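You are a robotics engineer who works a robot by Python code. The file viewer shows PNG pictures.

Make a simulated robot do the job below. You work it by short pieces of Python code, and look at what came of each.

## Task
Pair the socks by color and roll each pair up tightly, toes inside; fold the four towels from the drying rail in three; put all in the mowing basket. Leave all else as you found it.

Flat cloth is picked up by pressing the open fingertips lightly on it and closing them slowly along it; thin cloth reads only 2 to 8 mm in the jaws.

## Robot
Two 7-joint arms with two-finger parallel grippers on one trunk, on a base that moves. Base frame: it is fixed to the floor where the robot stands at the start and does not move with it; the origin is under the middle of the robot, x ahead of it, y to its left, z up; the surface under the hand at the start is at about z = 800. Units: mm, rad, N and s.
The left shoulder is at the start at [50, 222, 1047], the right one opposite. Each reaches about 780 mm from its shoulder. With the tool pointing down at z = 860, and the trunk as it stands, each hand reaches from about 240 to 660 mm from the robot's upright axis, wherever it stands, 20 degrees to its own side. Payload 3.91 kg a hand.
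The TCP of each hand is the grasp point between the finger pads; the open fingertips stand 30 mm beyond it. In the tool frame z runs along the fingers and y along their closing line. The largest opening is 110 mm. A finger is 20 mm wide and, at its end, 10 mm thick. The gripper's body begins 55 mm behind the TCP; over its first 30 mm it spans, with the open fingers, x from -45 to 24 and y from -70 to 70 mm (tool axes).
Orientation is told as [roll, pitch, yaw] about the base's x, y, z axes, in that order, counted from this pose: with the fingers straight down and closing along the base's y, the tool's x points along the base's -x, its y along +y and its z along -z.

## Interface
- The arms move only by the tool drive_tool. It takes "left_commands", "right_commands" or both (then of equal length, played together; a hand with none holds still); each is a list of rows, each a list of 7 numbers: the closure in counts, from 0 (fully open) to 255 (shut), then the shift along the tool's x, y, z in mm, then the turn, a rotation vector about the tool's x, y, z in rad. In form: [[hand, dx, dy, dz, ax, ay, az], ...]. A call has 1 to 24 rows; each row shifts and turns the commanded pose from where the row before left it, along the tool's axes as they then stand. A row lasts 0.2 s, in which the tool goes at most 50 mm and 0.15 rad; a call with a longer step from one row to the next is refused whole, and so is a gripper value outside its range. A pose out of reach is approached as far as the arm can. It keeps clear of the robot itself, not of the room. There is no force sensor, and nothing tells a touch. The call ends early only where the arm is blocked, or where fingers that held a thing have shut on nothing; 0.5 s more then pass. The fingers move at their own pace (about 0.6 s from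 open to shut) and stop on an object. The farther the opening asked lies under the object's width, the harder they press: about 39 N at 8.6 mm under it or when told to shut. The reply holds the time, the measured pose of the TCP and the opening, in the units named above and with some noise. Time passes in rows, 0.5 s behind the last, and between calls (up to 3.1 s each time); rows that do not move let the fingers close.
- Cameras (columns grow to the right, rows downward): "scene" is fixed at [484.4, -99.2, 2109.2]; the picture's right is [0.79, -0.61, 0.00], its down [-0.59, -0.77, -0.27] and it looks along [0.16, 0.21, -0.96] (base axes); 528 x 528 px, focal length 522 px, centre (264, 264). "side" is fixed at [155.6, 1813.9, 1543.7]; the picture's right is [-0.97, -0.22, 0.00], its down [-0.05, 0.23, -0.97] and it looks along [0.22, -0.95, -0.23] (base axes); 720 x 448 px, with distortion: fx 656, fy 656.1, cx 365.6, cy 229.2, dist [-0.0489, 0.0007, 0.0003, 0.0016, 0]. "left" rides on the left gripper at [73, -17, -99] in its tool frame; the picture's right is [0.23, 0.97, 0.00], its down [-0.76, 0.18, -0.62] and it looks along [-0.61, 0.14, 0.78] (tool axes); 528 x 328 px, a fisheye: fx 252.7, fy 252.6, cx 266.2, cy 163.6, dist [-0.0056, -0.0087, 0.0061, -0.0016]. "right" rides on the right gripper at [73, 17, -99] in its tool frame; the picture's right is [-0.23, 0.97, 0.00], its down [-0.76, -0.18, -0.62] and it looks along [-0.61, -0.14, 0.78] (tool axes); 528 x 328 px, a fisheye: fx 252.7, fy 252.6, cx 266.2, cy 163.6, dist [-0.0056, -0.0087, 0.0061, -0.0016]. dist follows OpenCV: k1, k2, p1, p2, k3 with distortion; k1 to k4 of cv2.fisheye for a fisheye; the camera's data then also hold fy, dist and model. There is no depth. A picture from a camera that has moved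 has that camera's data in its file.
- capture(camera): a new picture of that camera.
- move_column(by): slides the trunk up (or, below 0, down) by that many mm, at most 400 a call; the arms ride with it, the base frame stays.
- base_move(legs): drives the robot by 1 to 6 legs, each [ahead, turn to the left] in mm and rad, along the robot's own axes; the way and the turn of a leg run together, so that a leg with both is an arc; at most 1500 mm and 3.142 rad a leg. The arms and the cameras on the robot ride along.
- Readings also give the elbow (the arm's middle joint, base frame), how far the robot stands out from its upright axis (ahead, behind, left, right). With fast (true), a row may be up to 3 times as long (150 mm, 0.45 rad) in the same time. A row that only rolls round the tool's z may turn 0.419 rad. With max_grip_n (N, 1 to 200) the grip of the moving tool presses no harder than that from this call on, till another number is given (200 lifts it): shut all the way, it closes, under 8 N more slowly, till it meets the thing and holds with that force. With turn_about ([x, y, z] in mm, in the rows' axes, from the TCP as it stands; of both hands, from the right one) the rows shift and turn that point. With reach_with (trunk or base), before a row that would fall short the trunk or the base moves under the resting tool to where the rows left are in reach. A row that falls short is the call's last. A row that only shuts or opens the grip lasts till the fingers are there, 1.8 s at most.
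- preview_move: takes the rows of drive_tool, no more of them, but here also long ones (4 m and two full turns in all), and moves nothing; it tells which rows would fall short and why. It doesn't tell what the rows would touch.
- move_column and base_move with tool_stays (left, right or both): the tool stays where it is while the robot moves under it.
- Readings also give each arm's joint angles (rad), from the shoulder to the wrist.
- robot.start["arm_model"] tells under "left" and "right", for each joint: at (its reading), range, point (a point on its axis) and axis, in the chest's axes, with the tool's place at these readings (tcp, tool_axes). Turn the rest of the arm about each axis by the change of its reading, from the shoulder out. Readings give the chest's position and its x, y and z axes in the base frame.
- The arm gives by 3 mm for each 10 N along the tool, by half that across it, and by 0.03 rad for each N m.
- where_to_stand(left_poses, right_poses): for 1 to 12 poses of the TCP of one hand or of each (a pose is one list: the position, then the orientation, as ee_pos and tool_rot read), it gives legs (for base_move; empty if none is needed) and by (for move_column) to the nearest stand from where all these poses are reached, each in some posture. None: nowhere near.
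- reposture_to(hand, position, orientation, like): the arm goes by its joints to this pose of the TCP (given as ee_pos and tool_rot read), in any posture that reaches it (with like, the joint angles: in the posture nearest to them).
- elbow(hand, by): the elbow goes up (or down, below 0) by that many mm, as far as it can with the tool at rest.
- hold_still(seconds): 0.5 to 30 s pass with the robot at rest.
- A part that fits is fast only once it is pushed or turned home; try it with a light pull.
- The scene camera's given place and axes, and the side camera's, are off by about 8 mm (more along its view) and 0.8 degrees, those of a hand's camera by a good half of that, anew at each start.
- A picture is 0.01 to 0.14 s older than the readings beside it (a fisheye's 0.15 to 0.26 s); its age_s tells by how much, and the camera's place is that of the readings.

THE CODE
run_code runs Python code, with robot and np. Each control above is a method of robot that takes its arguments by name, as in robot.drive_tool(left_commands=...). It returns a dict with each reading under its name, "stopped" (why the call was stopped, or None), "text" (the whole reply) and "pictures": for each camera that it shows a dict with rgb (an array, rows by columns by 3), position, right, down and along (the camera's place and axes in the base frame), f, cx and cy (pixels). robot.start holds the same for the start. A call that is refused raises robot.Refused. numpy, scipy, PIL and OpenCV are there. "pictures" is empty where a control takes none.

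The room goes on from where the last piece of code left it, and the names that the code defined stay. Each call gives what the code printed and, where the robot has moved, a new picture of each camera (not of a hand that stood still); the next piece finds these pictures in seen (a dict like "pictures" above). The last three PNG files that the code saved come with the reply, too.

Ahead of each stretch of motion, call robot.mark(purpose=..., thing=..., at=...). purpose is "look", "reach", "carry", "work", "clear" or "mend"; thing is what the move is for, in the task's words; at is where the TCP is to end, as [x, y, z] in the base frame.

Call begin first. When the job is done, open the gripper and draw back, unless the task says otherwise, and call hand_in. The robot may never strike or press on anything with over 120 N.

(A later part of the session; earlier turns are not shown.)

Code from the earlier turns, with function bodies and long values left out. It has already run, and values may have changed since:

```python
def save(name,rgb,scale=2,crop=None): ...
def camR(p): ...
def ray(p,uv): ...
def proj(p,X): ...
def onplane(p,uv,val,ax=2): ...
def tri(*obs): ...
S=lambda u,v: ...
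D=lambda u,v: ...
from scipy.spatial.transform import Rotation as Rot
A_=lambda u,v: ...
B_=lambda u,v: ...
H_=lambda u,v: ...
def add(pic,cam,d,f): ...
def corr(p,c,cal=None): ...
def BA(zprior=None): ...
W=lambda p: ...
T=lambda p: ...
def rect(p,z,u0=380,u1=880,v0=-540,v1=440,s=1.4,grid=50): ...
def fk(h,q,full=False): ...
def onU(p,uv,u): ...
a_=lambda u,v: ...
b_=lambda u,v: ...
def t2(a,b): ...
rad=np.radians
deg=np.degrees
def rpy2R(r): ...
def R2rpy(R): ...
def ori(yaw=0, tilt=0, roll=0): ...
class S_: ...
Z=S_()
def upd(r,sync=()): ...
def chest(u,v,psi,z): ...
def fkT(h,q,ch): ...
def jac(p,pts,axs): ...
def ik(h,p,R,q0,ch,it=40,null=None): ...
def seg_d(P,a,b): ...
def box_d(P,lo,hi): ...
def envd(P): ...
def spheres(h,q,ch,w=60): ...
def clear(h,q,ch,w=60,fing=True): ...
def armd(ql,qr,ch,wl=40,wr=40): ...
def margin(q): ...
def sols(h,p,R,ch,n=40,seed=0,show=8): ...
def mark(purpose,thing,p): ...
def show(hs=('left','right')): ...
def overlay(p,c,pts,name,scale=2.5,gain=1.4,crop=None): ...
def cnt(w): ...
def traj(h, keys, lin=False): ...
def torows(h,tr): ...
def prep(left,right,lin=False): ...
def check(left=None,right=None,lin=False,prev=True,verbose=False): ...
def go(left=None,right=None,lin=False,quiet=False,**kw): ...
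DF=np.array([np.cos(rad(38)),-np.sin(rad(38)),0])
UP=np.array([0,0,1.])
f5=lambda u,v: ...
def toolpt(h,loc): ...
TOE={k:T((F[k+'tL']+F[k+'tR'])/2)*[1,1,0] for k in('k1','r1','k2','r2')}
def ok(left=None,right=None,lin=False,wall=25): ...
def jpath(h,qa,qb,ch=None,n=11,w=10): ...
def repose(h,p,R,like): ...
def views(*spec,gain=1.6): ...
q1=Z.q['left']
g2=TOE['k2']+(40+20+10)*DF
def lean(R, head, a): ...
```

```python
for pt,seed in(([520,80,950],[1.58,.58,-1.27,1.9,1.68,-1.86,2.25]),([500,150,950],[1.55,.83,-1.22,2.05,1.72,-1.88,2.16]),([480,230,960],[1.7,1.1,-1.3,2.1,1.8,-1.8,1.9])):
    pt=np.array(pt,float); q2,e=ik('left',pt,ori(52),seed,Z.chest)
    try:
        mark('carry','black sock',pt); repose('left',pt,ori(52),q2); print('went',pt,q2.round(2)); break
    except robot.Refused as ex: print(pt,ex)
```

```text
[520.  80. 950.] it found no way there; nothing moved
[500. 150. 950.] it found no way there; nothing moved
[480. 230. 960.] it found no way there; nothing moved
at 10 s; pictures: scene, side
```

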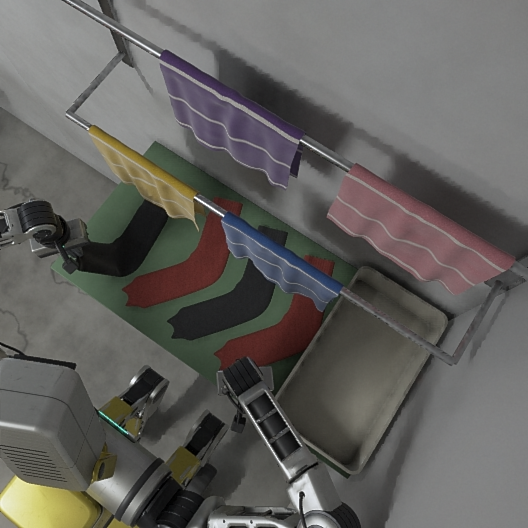

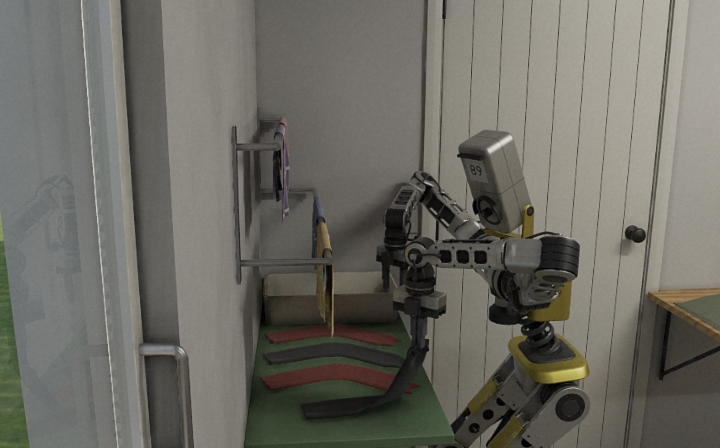

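```python
g2=TOE['k2']+(40+20+8)*DF; print(g2)
for head,a in((-75,52),(-65,55),(-65,60),(-85,55)):
    print(head,a); Rt=lean(ori(52),head,a)
    tip=lambda p:np.array(p,float)-30*Rt[:,2]
    check([(6,[520,170,1000],lean(ori(52),head,a*.85),0),(12,tip([595,-45,920]),Rt,0),(17,tip(g2+825*UP),Rt,0)])
```

```text
[505.22791751  16.8969237    0.        ]
-75 52
left n 17 step 46 mm 0.129 rad ikerr 0.1 marg 0.03 q [-1.07  2.36  0.63  2.22  2.17 -0.    1.56] elb [ 382.  398. 1138.] {'table': (18, 17), 'yellow': (26, 11), 'blue': (24, 12)}
arm-arm 125
every row is in reach
-65 55
left n 17 step 46 mm 0.136 rad ikerr 21.6 marg 0.02 q [-1.12  2.23  0.73  2.31  0.61 -0.17  2.98] elb [ 361.  424. 1118.] {'table': (29, 17)}
arm-arm 111
left hand would fall short: row 16, 17 (row 16: joint 1, 7 at its end (1 is at the shoulder); short by 38.0 mm and 0.0 rad; another posture of the arm reaches the last pose; with reach_with the robot looks for a place from which the rows are in reach)
-65 60
left n 17 step 46 mm 0.148 rad ikerr 2.6 marg 0.02 q [-1.1   2.37  0.53  2.32  2.36  0.34  1.22] elb [ 385.  398. 1131.] {'table': (11, 17)}
arm-arm 119
every row is in reach
-85 55
left n 17 step 47 mm 0.136 rad ikerr 12.0 marg 0.02 q [-1.13  2.3   0.71  2.13  2.84 -0.24  0.93] elb [ 376.  410. 1123.] {'table': (24, 17), 'yellow': (9, 11), 'blue': (17, 12)}
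arm-arm 143
left hand would fall short: row 15 (row 15: joint 1, 5 at its end (1 is at the shoulder); short by 10.0 mm and 0.017 rad; another posture of the arm reaches the last pose; with reach_with the robot looks for a place from which the rows are in reach)
at 10 s; pictures: scene, side
```

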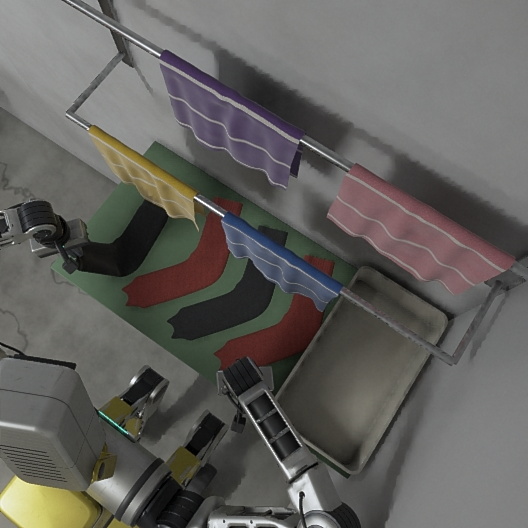

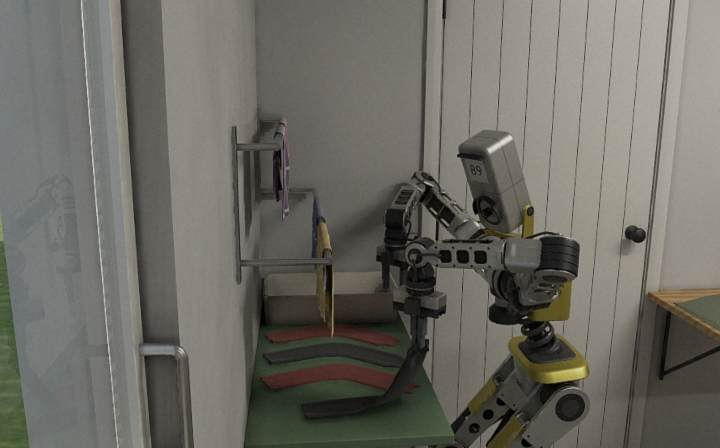

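```python
Rt=lean(ori(52),-75,52)
L=[(6,[520,170,1010],lean(ori(52),-75,44),0),(12,np.array([595,-50,940])-30*Rt[:,2],Rt,0)]
ok(L); mark('carry','black sock',L[-1][1]); go(L)
views(('side',(240,200,480,448),4),('scene',(40,130,380,420),3.5))
```

```text
left n 12 step 42 mm 0.128 rad ikerr 0.0 marg 0.04 q [-1.11  2.51  1.09  1.86  2.27 -0.42  1.73] elb [ 409.  358. 1150.] {'yellow': (29, 11), 'blue': (21, 12)}
arm-arm 123
every row is in reach
!! ["left joints allow a turn about the tool's z of: [4.712, -1.396]"]
left p [589.1 -27.6 957.9] err [ 0.3 -0.4 -0.6] [ 0.003  0.002 -0.001] w 3.0 q [-1.03  2.55  0.98  1.86  2.47 -0.37  1.58] elb [ 406.  348. 1169.]
chest [ 124.7  -21.5 1047.3] psi -0.8 t 13.2 stopped None
at 13 s; pictures: scene, left, side, a.png, b.png
```

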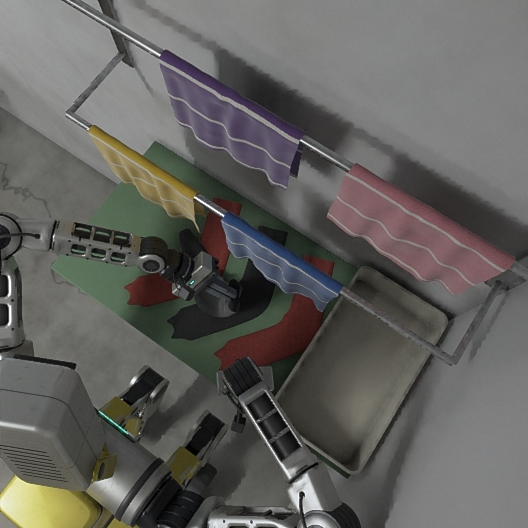

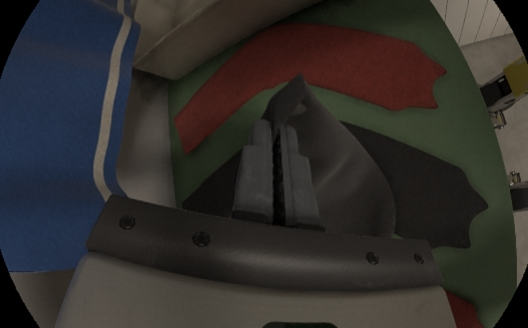

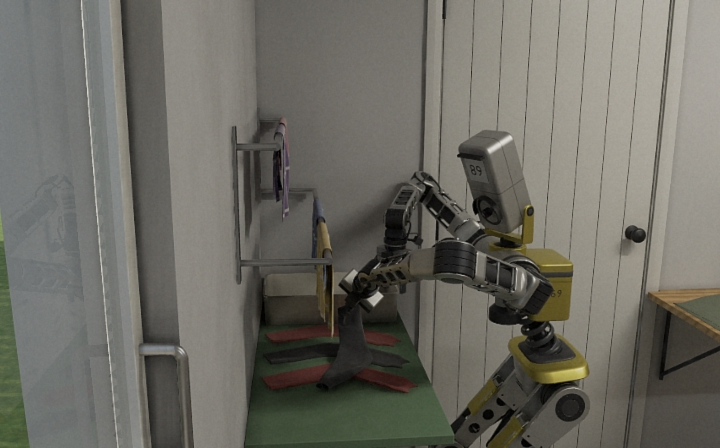

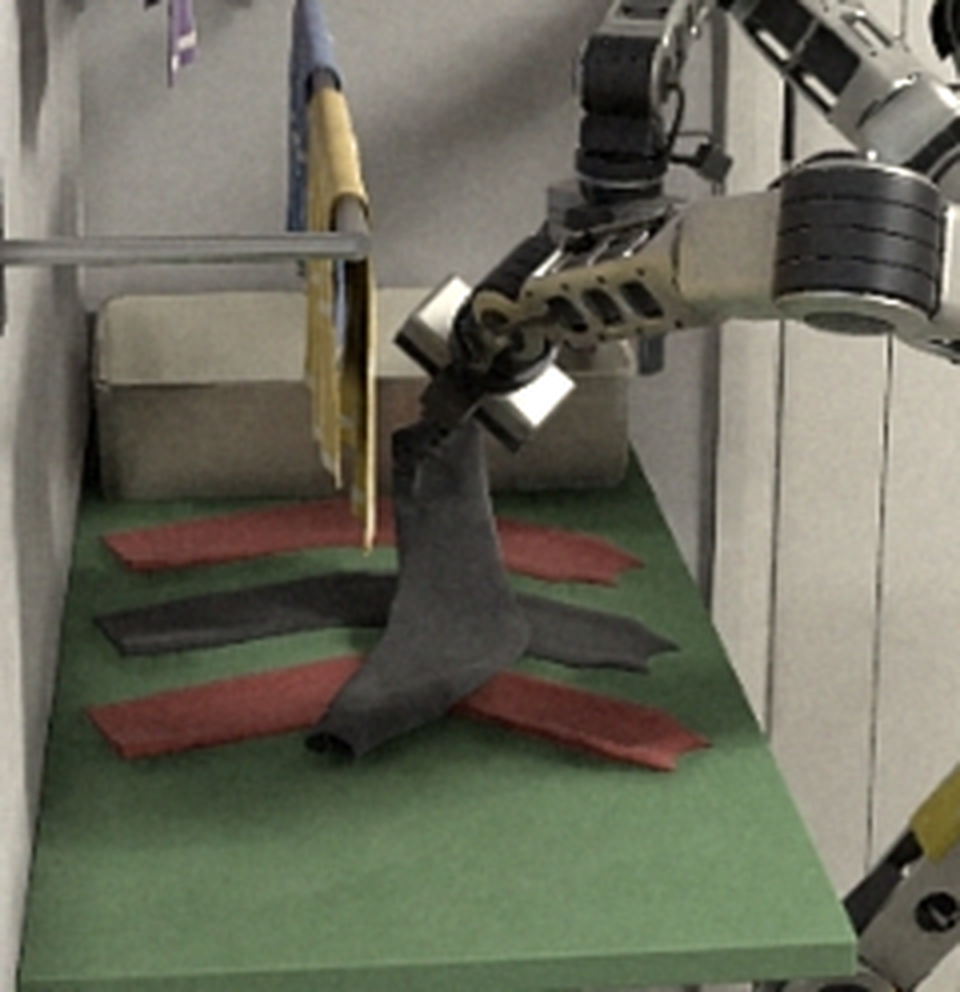

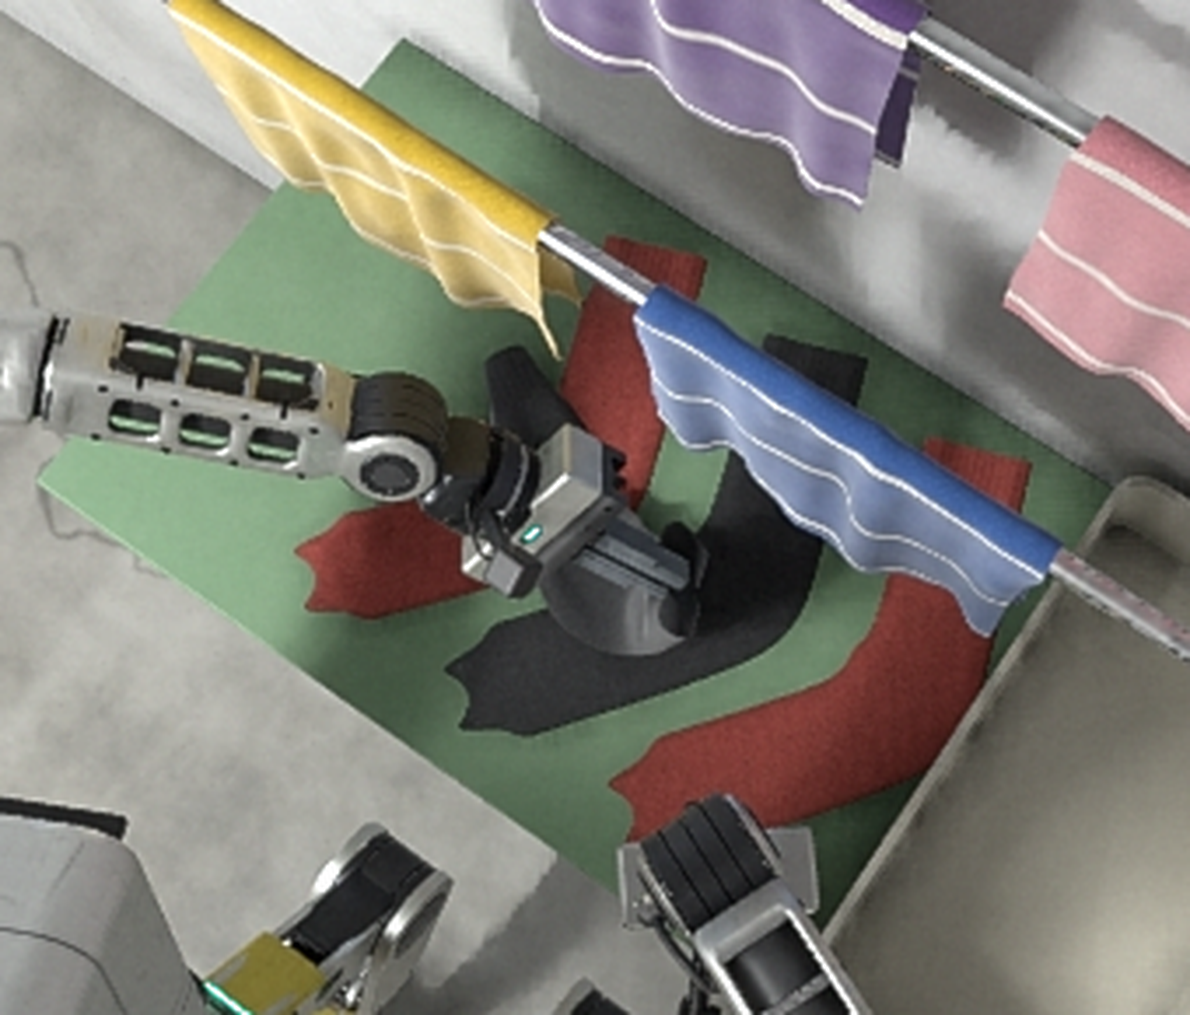

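```python
def column(by,**kw):
    r=robot.move_column(by=float(by),**kw); upd(r,('left','right')); show(); return r
Rt=lean(ori(52),-75,50)
L=[(5,[540,30,1100],Rt,0)]
ok(L); mark('mend','black sock',[540,30,1220]); go(L)
column(120)
views(('side',(240,150,480,448),4))
q1=Z.q['left']
for pt in([540,0,1215],[520,30,1215]):
  for seed in([2.15,.35,-1.8,1.4,2.1,-1.6,2.1],[2.4,.3,-2.1,1.4,2.4,-1.4,2.1]):
    pt=np.array(pt,float); q2,e=ik('left',pt,ori(52),seed,Z.chest)
    qs=[q1+(q2-q1)*t for t in np.linspace(0,1,21)]; fs=[fkT('left',q,Z.chest) for q in qs]; zs=[f[0][2] for f in fs]
    print(pt,q2.round(2),round(e,1),'dip',round(min(zs[0],zs[-1])-min(zs)),'dev',round(seg_d(np.array([f[0] for f in fs]),fs[0][0],fs[-1][0]).max()),'clr',round(min(min(clear('left',q,Z.chest,5).values()) for q in qs)),'arm',round(min(armd(q,Z.q['right'],Z.chest) for q in qs)))
jpath('left',q1,q2)
```

```text
left n 5 step 32 mm 0.007 rad ikerr 0.0 marg 0.06 q [-0.66  2.35  1.05  1.92  2.58 -0.75  1.69] elb [ 324.  398. 1216.] {}
arm-arm 134
every row is in reach
!! ["left joints allow a turn about the tool's z of: [4.887, -1.396]"]
left p [ 539.3   29.2 1099.8] err [-0.7 -0.8 -0.2] [0.001 0.002 0.   ] w 3.0 q [-0.74  2.32  1.16  1.92  2.48 -0.79  1.78] elb [ 333.  403. 1201.]
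chest [ 124.9  -21.5 1046.6] psi -0.8 t 14.7 stopped None
left p [ 539.9   29.5 1218.7] err [0. 0. 0.] [0. 0. 0.] w 3.0 q [-0.74  2.32  1.15  1.92  2.48 -0.78  1.78] elb [ 333.  403. 1320.]
right p [ 450.3 -190.  1079.6] err [0. 0. 0.] [0. 0. 0.] w 55.1 q [ 2.4   0.78 -2.11  2.2  -1.05  1.34 -2.66] elb [ 325. -445. 1325.]
chest [ 124.8  -21.5 1166.8] psi -0.8 t 16.9 stopped None
[ 540.    0. 1215.] [ 2.24  0.25 -1.71  1.38  2.2  -1.73  2.06] 0.1 dip 33 dev 304 clr -1 arm 69
[ 540.    0. 1215.] [ 2.44  0.19 -2.    1.38  2.43 -1.58  1.92] 0.0 dip 22 dev 297 clr 1 arm 69
[ 520.   30. 1215.] [ 2.27  0.37 -1.7   1.53  2.22 -1.73  2.09] 0.0 dip 22 dev 287 clr 27 arm 89
[ 520.   30. 1215.] [ 2.49  0.31 -2.01  1.53  2.43 -1.56  1.94] 0.1 dip 12 dev 281 clr 28 arm 89
0.0 [ 540.   30. 1219.] z [ 0.2  -0.74 -0.64] y [-0.72  0.34 -0.61] elb [ 333.  403. 1320.] yellow 97
0.1 [ 569.  149. 1250.] z [ 0.42 -0.67 -0.62] y [-0.76  0.11 -0.64] elb [ 262.  445. 1315.] yellow 75
0.2 [ 566.  248. 1261.] z [ 0.54 -0.65 -0.54] y [-0.77 -0.13 -0.62] elb [ 210.  476. 1275.] yellow 83
0.3 [ 557.  303. 1246.] z [ 0.56 -0.7  -0.44] y [-0.79 -0.29 -0.54] elb [ 191.  494. 1217.] yellow 83
0.4 [ 560.  303. 1221.] z [ 0.49 -0.8  -0.33] y [-0.83 -0.32 -0.45] elb [ 209.  497. 1161.] yellow 74
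0.5 [ 570.  255. 1206.] z [ 0.32 -0.91 -0.27] y [-0.9  -0.21 -0.38] elb [ 258.  485. 1127.] yellow 48
0.6 [ 571.  177. 1207.] z [ 0.08 -0.95 -0.3 ] y [-0.93  0.03 -0.35] elb [ 321.  459. 1128.] yellow 28
0.7 [ 554.   95. 1213.] z [-0.14 -0.88 -0.45] y [-0.89  0.31 -0.34] elb [ 377.  422. 1167.] yellow 38
0.8 [ 529.   35. 1210.] z [-0.24 -0.69 -0.69] y [-0.8   0.54 -0.26] elb [ 409.  376. 1235.] yellow 62
0.9 [ 515.   12. 1203.] z [-0.19 -0.37 -0.91] y [-0.74  0.66 -0.12] elb [ 404.  325. 1317.] blue 85
1.0 [ 520.   30. 1215.] z [-0. -0. -1.] y [-0.79  0.62  0.  ] elb [ 360.  270. 1392.] blue 106
at 17 s; pictures: scene, right, left, side, a.png
```

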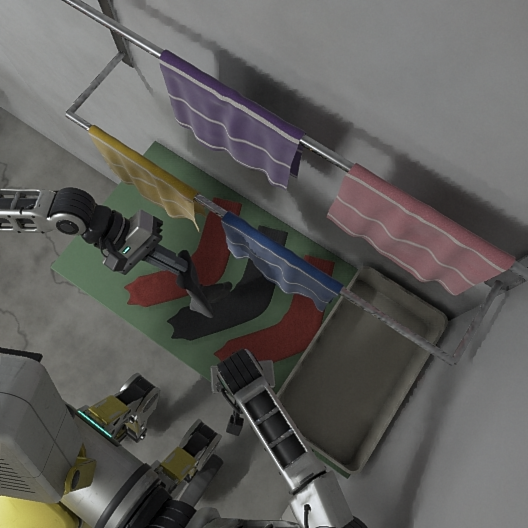

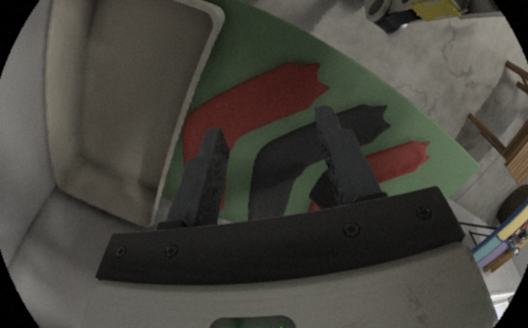

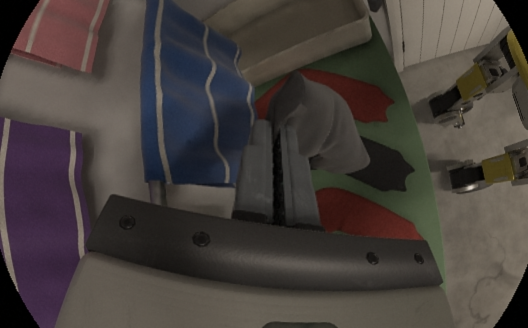

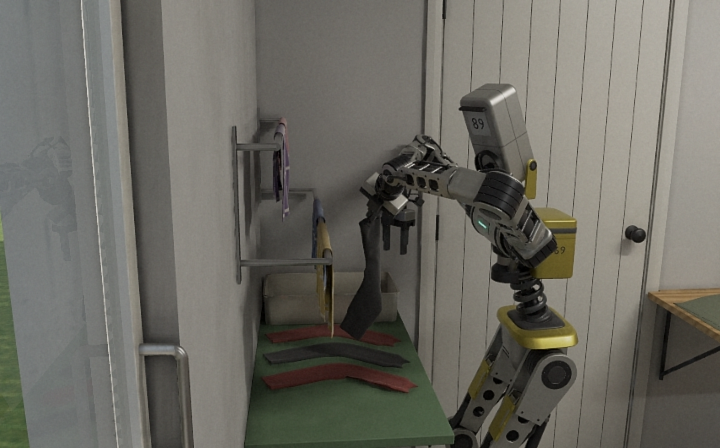

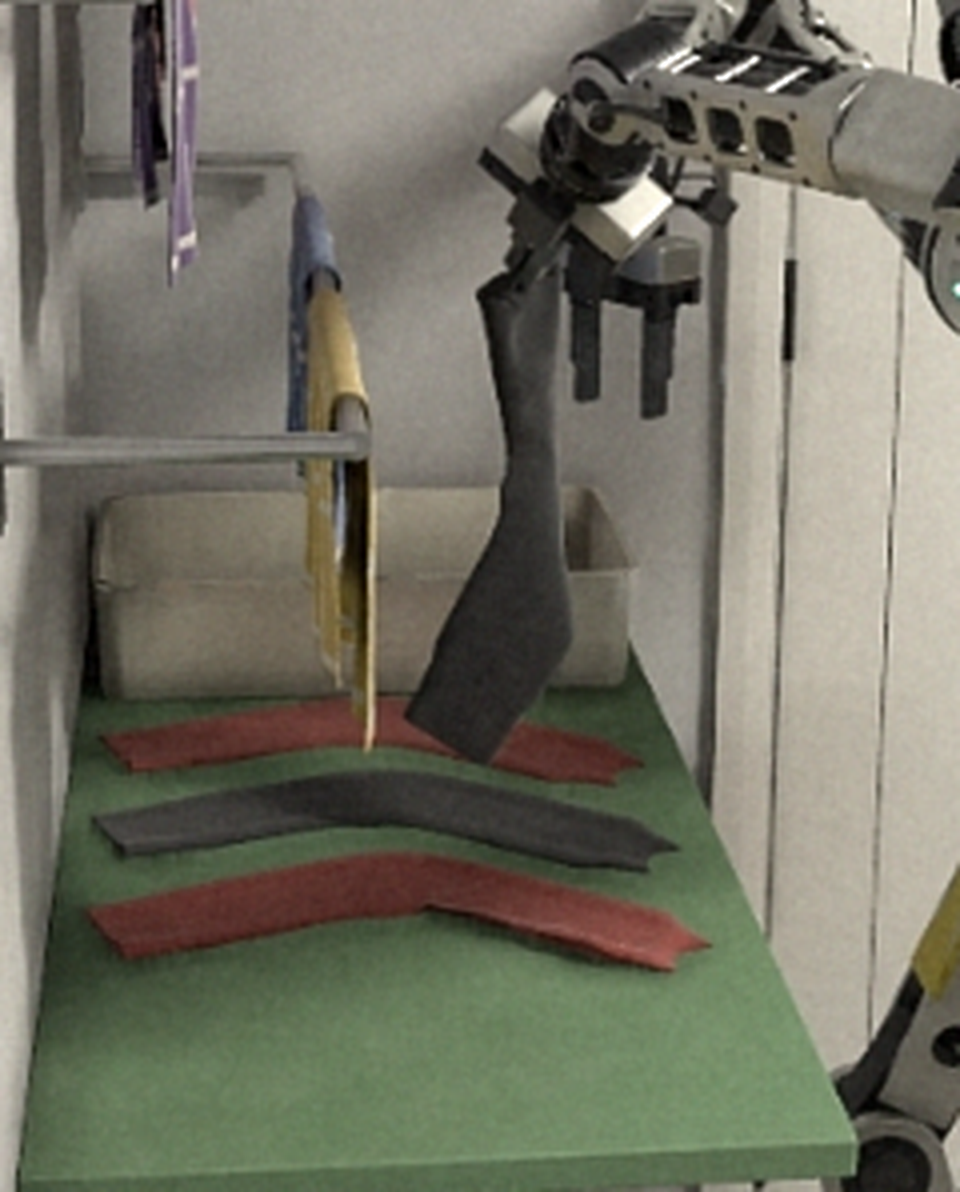

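```python
q1=Z.q['left']; done=False
for pt in([520,60,1215],[500,130,1215],[490,200,1215],[480,260,1215]):
  for seed in([2.3,.5,-1.8,1.6,2.2,-1.7,2.0],[2.55,.5,-2.1,1.6,2.4,-1.55,1.9]):
    pt=np.array(pt,float); q2,e=ik('left',pt,ori(52),seed,Z.chest)
    qs=[q1+(q2-q1)*t for t in np.linspace(0,1,21)]; fs=[fkT('left',q,Z.chest) for q in qs]; zs=[f[0][2] for f in fs]
    dev=seg_d(np.array([f[0] for f in fs]),fs[0][0],fs[-1][0]).max(); clr=min(min(clear('left',q,Z.chest,5).values()) for q in qs)
    print(pt,q2.round(2),round(e,1),'dip',round(min(zs[0],zs[-1])-min(zs)),'dev',round(dev),'clr',round(clr))
    if dev<185 and clr>30 and not done:
        try: mark('mend','black sock',pt); repose('left',pt,ori(52),q2); done=True
        except robot.Refused as ex: print(ex)
views(('side',(240,150,480,448),4))
```

```text
[ 520.   60. 1215.] [ 2.32  0.45 -1.77  1.59  2.24 -1.71  2.03] 0.0 dip 22 dev 254 clr 37
[ 520.   60. 1215.] [ 2.53  0.38 -2.06  1.59  2.43 -1.56  1.89] 0.0 dip 15 dev 249 clr 37
[ 500.  130. 1215.] [ 2.37  0.68 -1.79  1.75  2.23 -1.76  1.98] 0.1 dip 23 dev 175 clr 70
it found no way there; nothing moved
[ 500.  130. 1215.] [ 2.61  0.61 -2.11  1.75  2.38 -1.61  1.84] 0.0 dip 19 dev 172 clr 66
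it found no way there; nothing moved
[ 490.  200. 1215.] [ 2.41  0.88 -1.81  1.81  2.18 -1.85  1.87] 0.0 dip 32 dev 111 clr 83
it found no way there; nothing moved
[ 490.  200. 1215.] [ 2.67  0.81 -2.17  1.81  2.31 -1.69  1.75] 0.0 dip 30 dev 109 clr 81
it found no way there; nothing moved
[ 480.  260. 1215.] [ 2.44  1.05 -1.83  1.83  2.13 -1.94  1.75] 0.1 dip 38 dev 67 clr 84
it found no way there; nothing moved
[ 480.  260. 1215.] [ 2.74  0.97 -2.22  1.83  2.23 -1.8   1.65] 0.0 dip 40 dev 68 clr 82
it found no way there; nothing moved
at 20 s; pictures: scene, side, a.png
```

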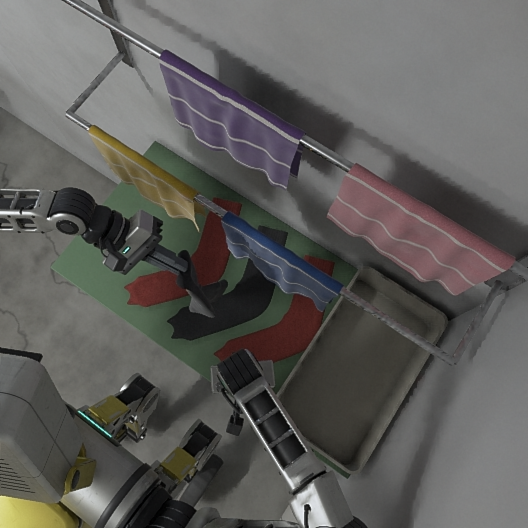

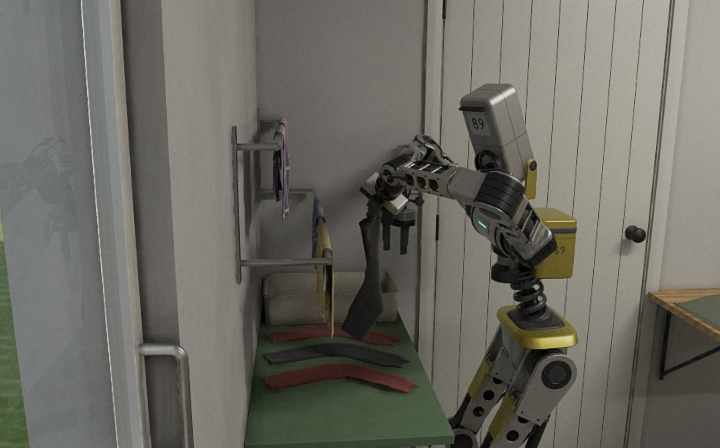

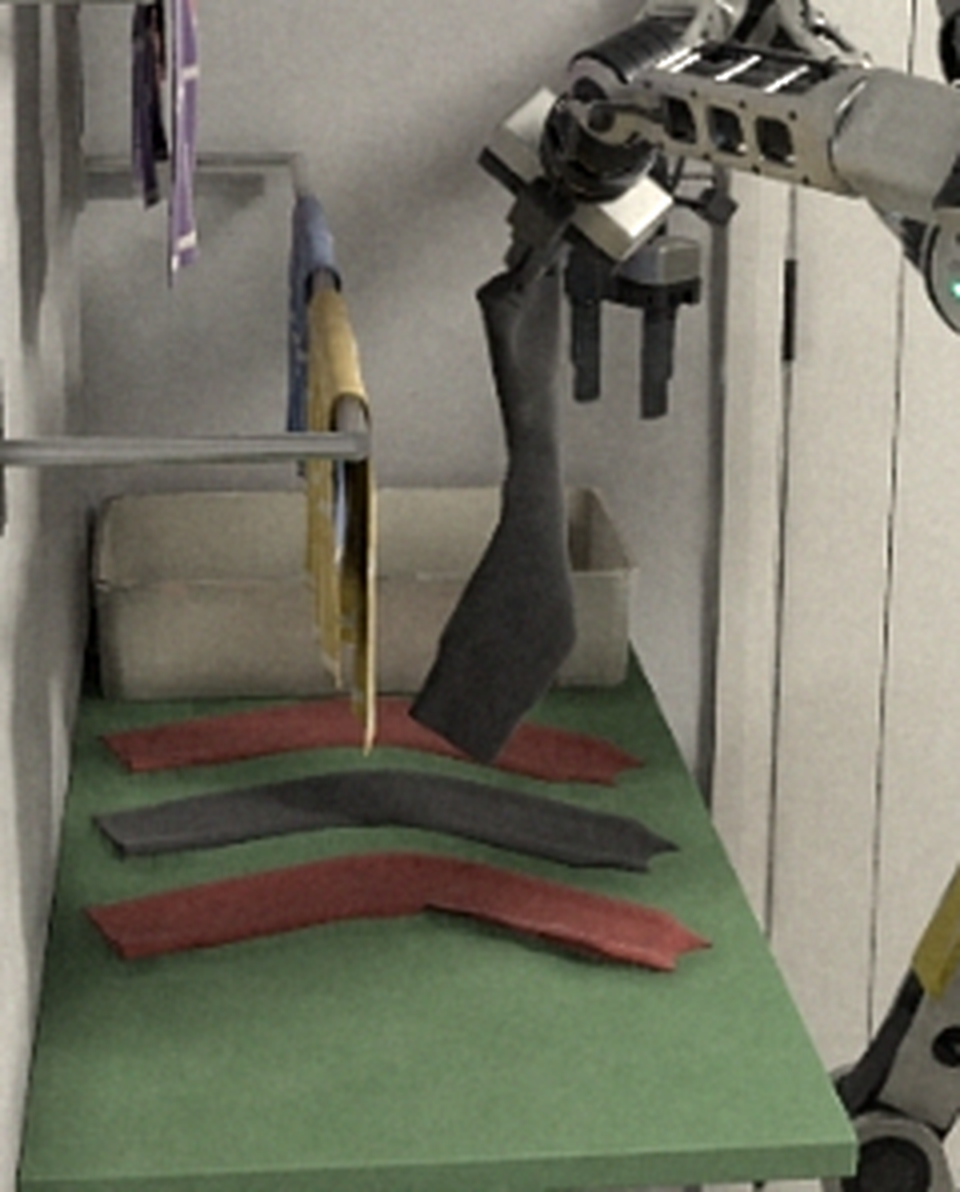

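```python
def elbow(h,by):
    r=robot.elbow(hand=h,by=float(by)); upd(r); print([l for l in r['text'].split('\n') if not any(l.startswith(s) for s in('time_s','left_','right_','trunk','robot x','stands','chest'))]); show((h,)); return r
mark('clear','side wall',Z.p['right']); elbow('right',45)
pt=np.array([500,130,1215.]); q2,e=ik('left',pt,ori(52),[2.3,.5,-1.8,1.6,2.2,-1.7,2.0],Z.chest)
try: mark('mend','black sock',pt); repose('left',pt,ori(52),q2)
except robot.Refused as ex: print(ex)
```

```text
[]
right p [ 450.2 -189.8 1080.1] err [-0.1  0.3  0.5] [-0.    -0.003 -0.   ] w 55.1 q [ 2.62  0.66 -2.37  2.2  -0.92  1.17 -2.78] elb [ 303. -417. 1371.]
chest [ 124.5  -21.2 1166.9] psi -0.8 t 21.1 stopped None
it found no way there; nothing moved
at 21 s; pictures: scene, side
```

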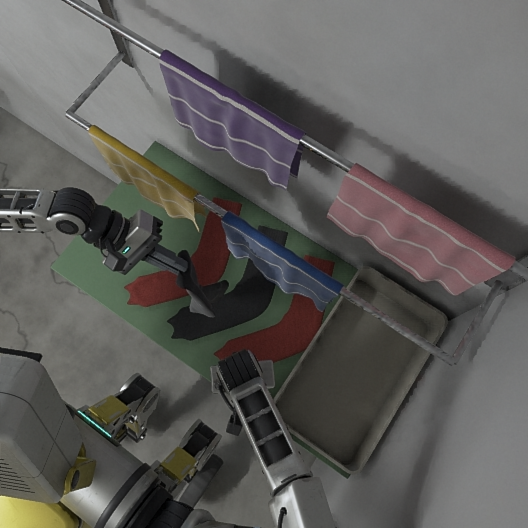

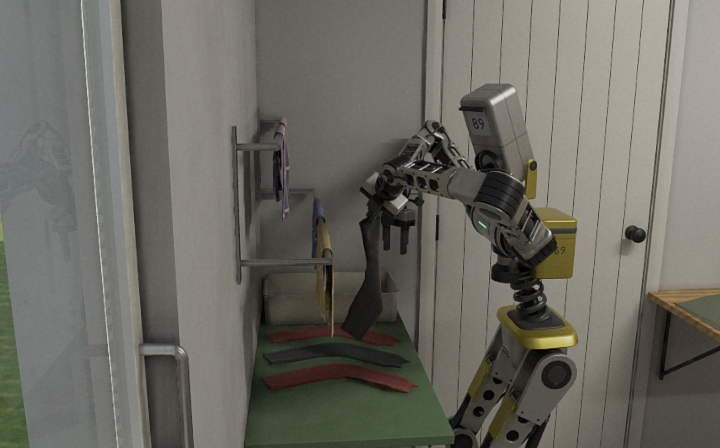

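```python
Rt=lean(ori(52),-70,56)
L=[(4,[580,-50,1190],Rt,0)]
ok(L)
ch0=Z.chest; cp0=Z.cp['left'].copy(); cR0=Z.cR['left']; q0=dict(Z.q)
# look ahead: the rest of the way after the trunk has sunk
Z.q['left'],_=ik('left',np.array([580,-50,1190.]),Rt,Z.q['left'],Z.chest); Z.chest=(ch0[0]-[0,0,120],ch0[1]); Z.cp['left']=np.array([580,-50,1070.]); Z.cR['left']=Rt
tip=lambda p:np.array(p,float)-30*Rt[:,2]
g2=TOE['k2']+62*DF
check([(4,tip([590,-65,950]),Rt,0),(9,tip(g2+825*UP),Rt,0)],prev=False,verbose=True)
Z.chest=ch0; Z.cp['left']=cp0; Z.cR['left']=cR0; Z.q=q0
```

```text
left n 4 step 23 mm 0.033 rad ikerr 0.0 marg 0.05 q [-1.02  2.51  1.33  1.84  2.1  -0.57  2.04] elb [ 397.  356. 1295.] {}
arm-arm 114
every row is in reach
1 left [ 581.  -49. 1044.] [-0.94  2.54  1.15  1.88  2.22 -0.42  1.93] [ 391.  350. 1191.]
2 left [ 581.  -48. 1018.] [-0.97  2.54  1.1   1.91  2.18 -0.36  1.93] [ 396.  350. 1184.]
3 left [581. -45. 992.] [-1.    2.54  1.06  1.93  2.13 -0.3   1.94] [ 401.  350. 1176.]
4 left [581. -42. 967.] [-1.04  2.54  1.02  1.94  2.07 -0.24  1.95] [ 406.  351. 1167.]
5 left [577. -34. 941.] [-1.06  2.54  0.95  1.98  2.02 -0.17  1.96] [ 407.  352. 1162.]
6 left [563. -21. 916.] [-1.03  2.54  0.83  2.04  1.96 -0.06  1.98] [ 404.  354. 1166.]
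7 left [544.  -3. 891.] [-0.98  2.54  0.68  2.12  2.02  0.08  1.9 ] [ 399.  354. 1174.]
8 left [519.  19. 866.] [-0.95  2.54  0.52  2.21  2.01  0.22  1.84] [ 395.  357. 1179.]
9 left [492.  44. 842.] [-0.96  2.51  0.39  2.29  1.99  0.33  1.74] [ 391.  367. 1173.]
left n 9 step 44 mm 0.000 rad ikerr 0.0 marg 0.02 q [-0.96  2.51  0.39  2.29  1.99  0.33  1.74] elb [ 391.  367. 1173.] {'table': (17, 9)}
arm-arm 105
at 21 s; pictures: scene, side
```

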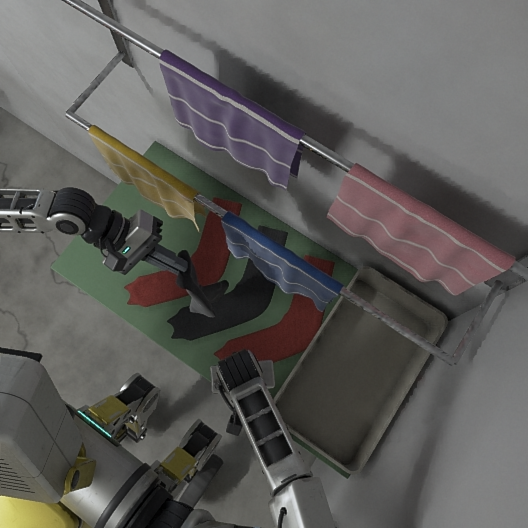

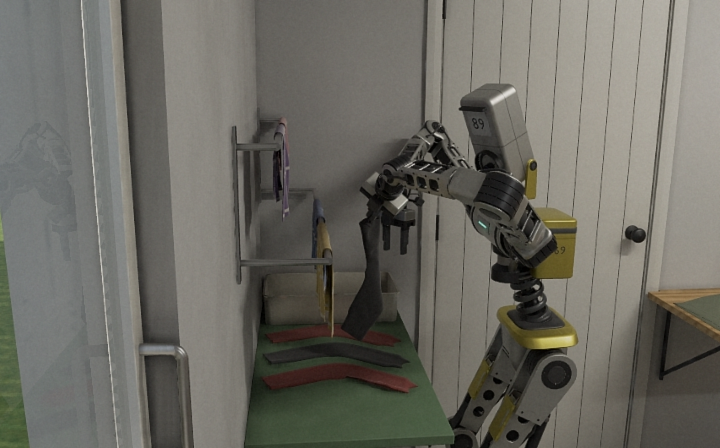

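```python
Rt=lean(ori(52),-70,58)
L=[(4,[588,-65,1195],Rt,0)]
ok(L); mark('carry','black sock',[588,-65,1075]); go(L)
column(-120)
views(('side',(240,200,480,448),4),('scene',(90,180,380,420),4))
```

```text
left n 4 step 27 mm 0.040 rad ikerr 0.0 marg 0.02 q [-1.13  2.54  1.45  1.8   1.97 -0.61  2.1 ] elb [ 413.  348. 1274.] {}
arm-arm 106
every row is in reach
!! ["left joints allow a turn about the tool's z of: [5.061, -0.873]"]
left p [ 588.2  -65.3 1195.7] err [ 0.2 -0.3  0.7] [-0.    -0.004 -0.003] w 3.0 q [-1.02  2.56  1.32  1.8   2.12 -0.52  2.01] elb [ 404.  344. 1298.]
chest [ 124.7  -21.3 1167. ] psi -0.8 t 22.3 stopped None
left p [ 587.5  -65.1 1076.4] err [0. 0. 0.] [0. 0. 0.] w 3.0 q [-1.02  2.56  1.32  1.8   2.12 -0.53  2.02] elb [ 404.  344. 1178.]
right p [ 450.3 -190.   961. ] err [0. 0. 0.] [0. 0. 0.] w 55.1 q [ 2.63  0.65 -2.37  2.2  -0.91  1.16 -2.79] elb [ 301. -416. 1253.]
chest [ 124.7  -21.5 1046.9] psi -0.8 t 24.5 stopped None
at 25 s; pictures: scene, right, left, side, a.png, b.png
```

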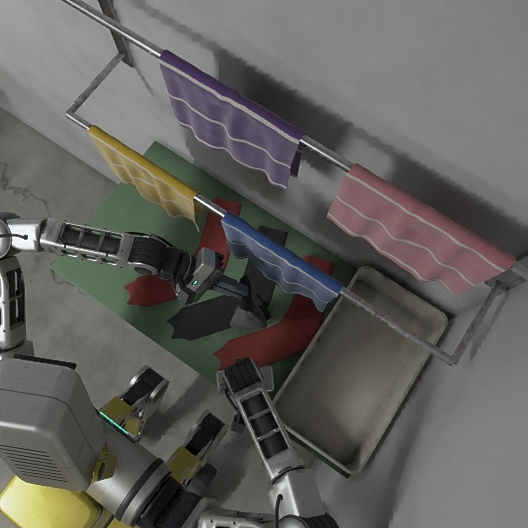

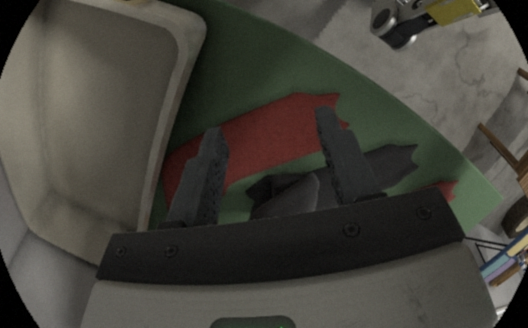

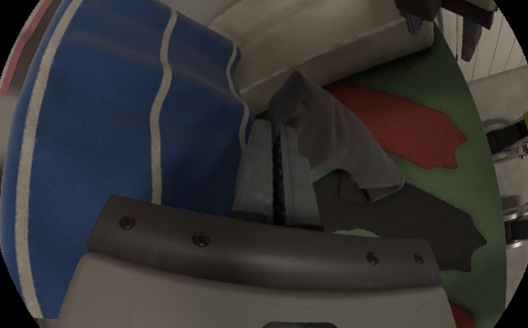

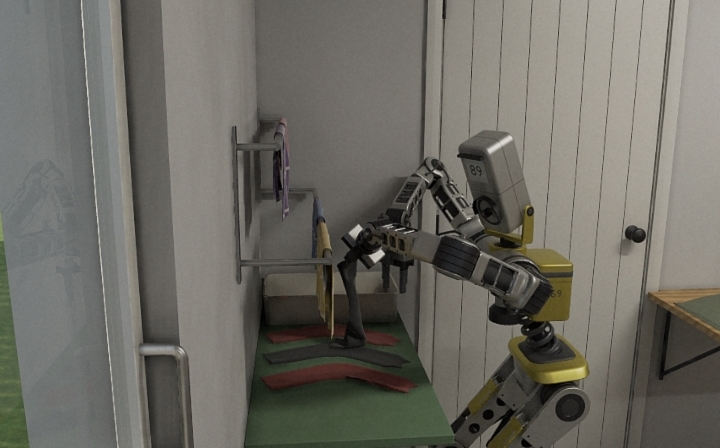

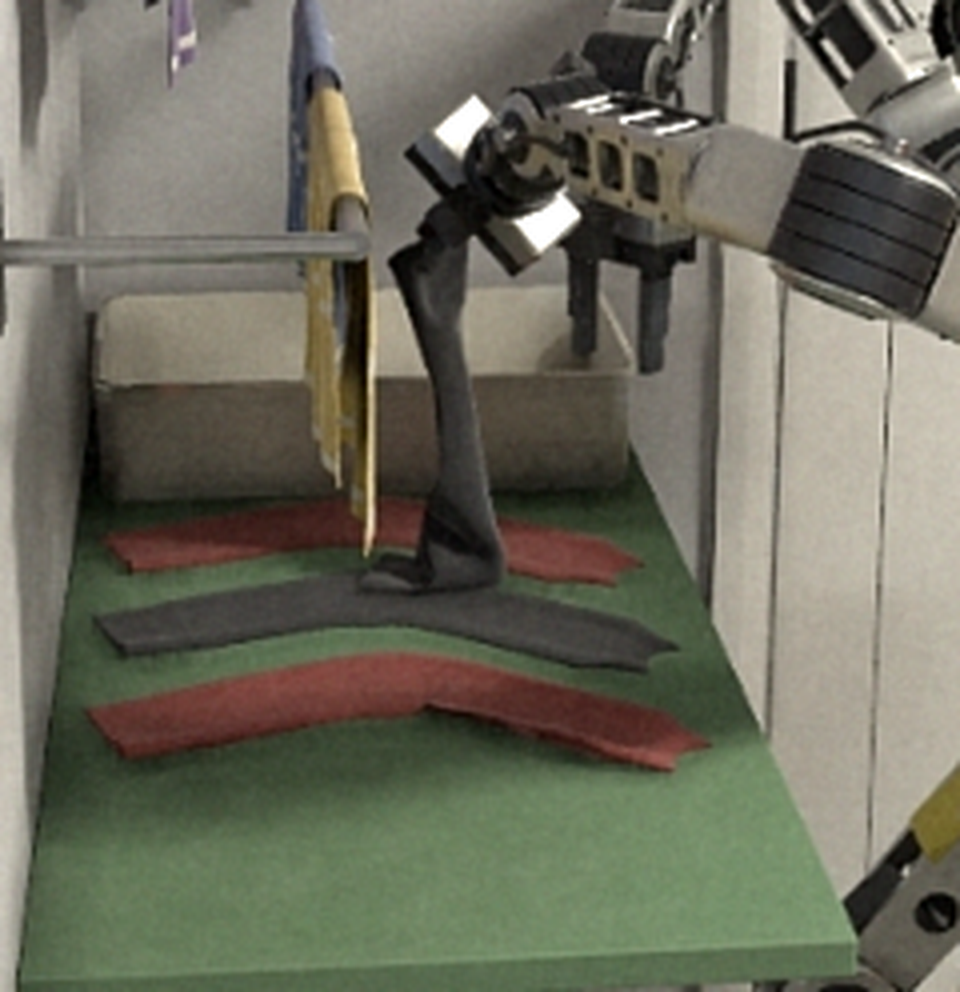

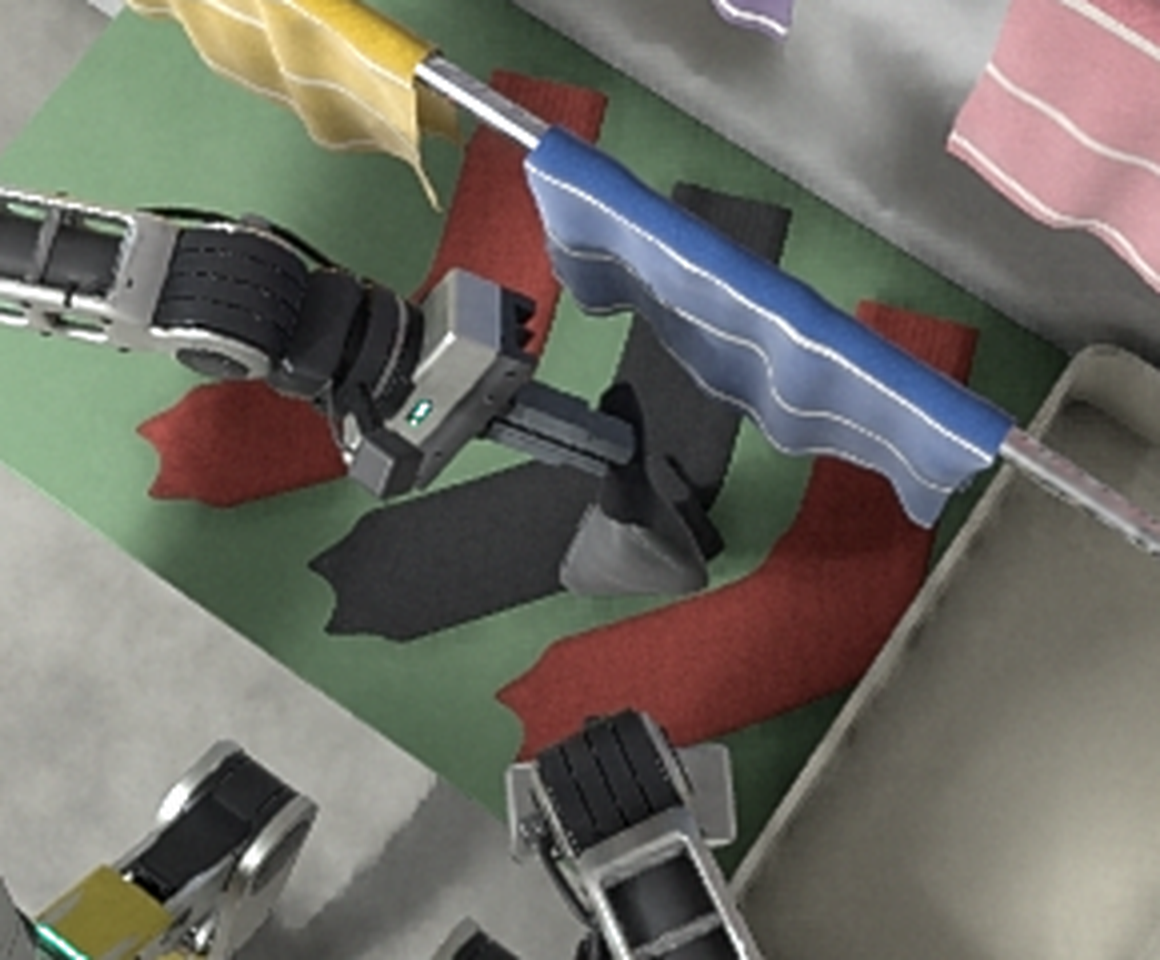

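```python
Rt=lean(ori(52),-68,56)
tip=lambda p:np.array(p,float)-30*Rt[:,2]
L=[(4,tip([590,-70,950]),Rt,0),(10,tip(g2+828*UP),Rt,0)]
ok(L); mark('carry','black sock',L[-1][1]); go(L)
views(('side',(240,260,480,448),5),('scene',(110,200,330,400),5))
```

```text
left n 10 step 35 mm 0.012 rad ikerr 120.0 marg 0.02 q [-1.12  2.24  0.68  2.32  0.22 -0.12  2.98] elb [ 362.  424. 1118.] {'table': (28, 10), 'blue': (26, 1)}
arm-arm 96
left hand would fall short: row 9, 10 (row 9: joint 1, 7 at its end (1 is at the shoulder); short by 32.0 mm and 0.0 rad; another posture of the arm reaches the last pose; with reach_with the robot looks for a place from which the rows are in reach)
Traceback (most recent call last):
  File "code29", line 5, in <module>
    ok(L); mark('carry','black sock',L[-1][1]); go(L)
    ~~^^^
  File "code14", line 9, in ok
    if c['rwall']<wall and c['rwall']<clear(h,Z.q[h],Z.chest,w)['rwall']-2 or c['rail']<8 or c['wall']<8 or c['urail']<8 or c['basket']<2 or e>3: raise RuntimeError('check %s row %d %s %s'%(h,i+1,e,c))
                                                                                                                                                  ^^^^^^^^^^^^^^^^^^^^^^^^^^^^^^^^^^^^^^^^^^^^^^^^^^^^^^^
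RuntimeError: check left row 8 6.33110797101107 {'table': 57.046461548488764, 'wall': 288.40844537436647, 'rwall': 480.0648995655311, 'rail': 219.56650091766647, 'urail': 406.8441645943554, 'basket': 229.0648995655311, 'yellow': 95.1315491289883, 'blue': 102.50419903029324, 'purple': 314.6647791277459, 'pink': 390.7961539990536}
at 25 s; pictures: scene, side
```

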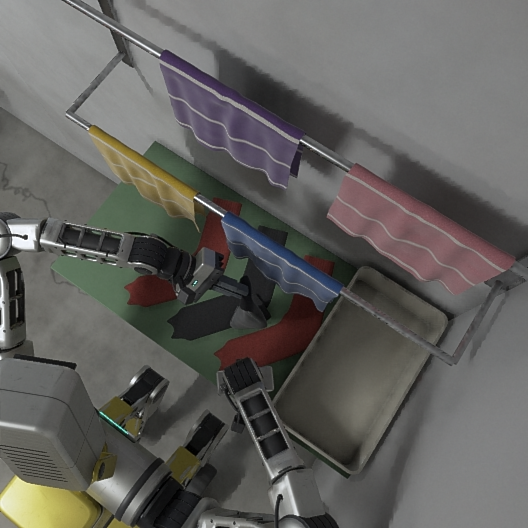

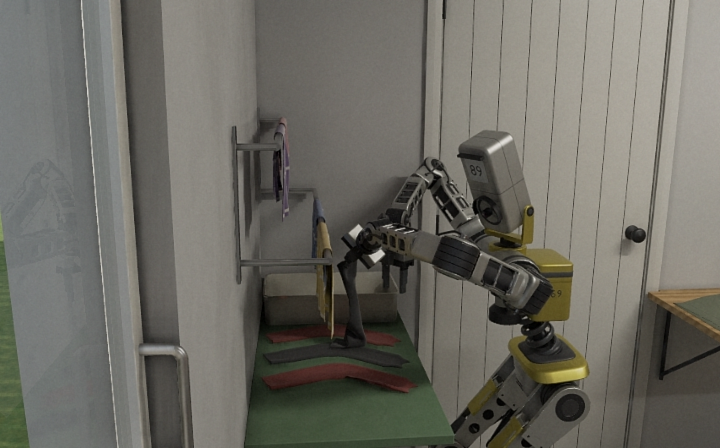

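```python
res=[]
for head,a in((-70,58),(-70,56),(-72,54),(-75,52),(-68,60),(-72,60),(-75,58),(-65,62),(-78,50)):
    Rt=lean(ori(52),head,a); tip=lambda p:np.array(p,float)-30*Rt[:,2]
    L=[(4,tip([590,-70,950]),Rt,0),(10,tip(g2+828*UP),Rt,0)]
    trs,n=prep(L,None); q=Z.q['left']; me=0
    for P,R,w in trs['left']: q,e=ik('left',P,R,q,Z.chest,15); me=max(me,e)
    print(head,a,round(me,1),q.round(2),round(clear('left',q,Z.chest,20)['table']),robot.preview_move(left_commands=torows('left',trs['left']))['text'][:90])
```

```text
-70 58 0.1 [-1.01  2.42  0.45  2.29  2.    0.29  1.67] 13 every row is in reach
-70 56 120.1 [-1.13  2.22  0.7   2.3   0.63 -0.09  2.98] 20 every row is in reach
-72 54 0.0 [-0.93  2.52  0.4   2.27  1.88  0.26  1.9 ] 14 every row is in reach
-75 52 1.0 [-1.05  2.34  0.62  2.24  1.94 -0.01  1.79] 14 every row is in reach
-68 60 122.1 [-1.13  2.16  0.71  2.32  0.57 -0.08  2.98] 28 left hand would fall short: row 7, 8, 9, 10 (row 7: joint 1, 7 at its end (1 is at the sho
-72 60 1.9 [-1.08  2.33  0.53  2.26  1.8   0.21  1.82] 12 every row is in reach
-75 58 119.6 [-1.13  2.24  0.67  2.25  2.84 -0.02  0.4 ] 16 left hand would fall short: row 10 (row 10: joint 1, 5 at its end (1 is at the shoulder); 
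-65 62 125.0 [-1.12  2.11  0.71  2.36  0.53 -0.11  2.98] 35 left hand would fall short: row 6, 7, 8, 9, 10 (row 6: joint 1, 7 at its end (1 is at the 
-78 50 6.1 [-1.1   2.31  0.7   2.21  2.1  -0.13  1.65] 15 every row is in reach
at 25 s; pictures: scene, side
```

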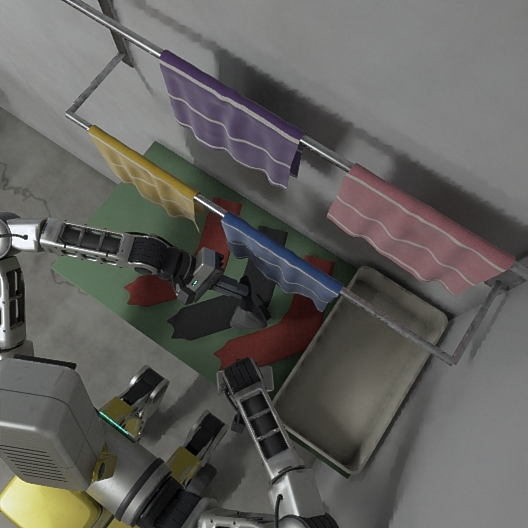

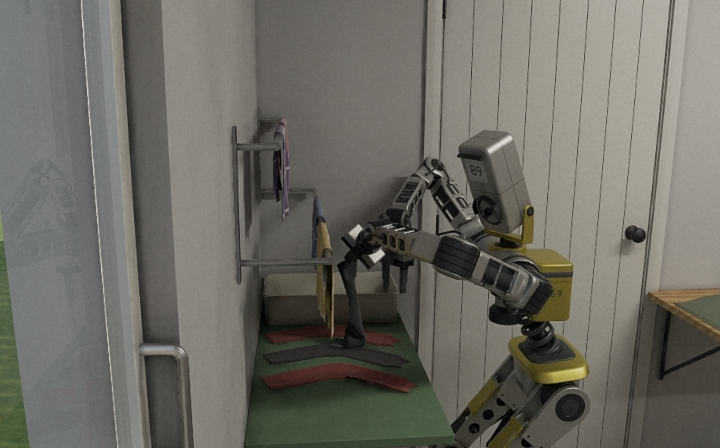

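```python
Rt=lean(ori(52),-72,54); tip=lambda p:np.array(p,float)-30*Rt[:,2]
L=[(4,tip([590,-70,950]),Rt,0),(10,tip(g2+828*UP),Rt,0)]
mark('carry','black sock',L[-1][1]); go(L)
views(('side',(240,260,480,448),5),('scene',(110,200,330,400),5))
```

```text
!! ["left joints allow a turn about the tool's z of: [4.887, -2.094]"]
left p [491.6  43.1 845.1] err [-1.4 -0.6 -0.5] [0.004 0.003 0.003] w 3.0 q [-0.96  2.46  0.46  2.28  1.98  0.2   1.78] elb [ 385.  378. 1168.]
chest [ 124.9  -21.6 1045.9] psi -0.8 t 27.9 stopped None
at 28 s; pictures: scene, left, side, a.png, b.png
```

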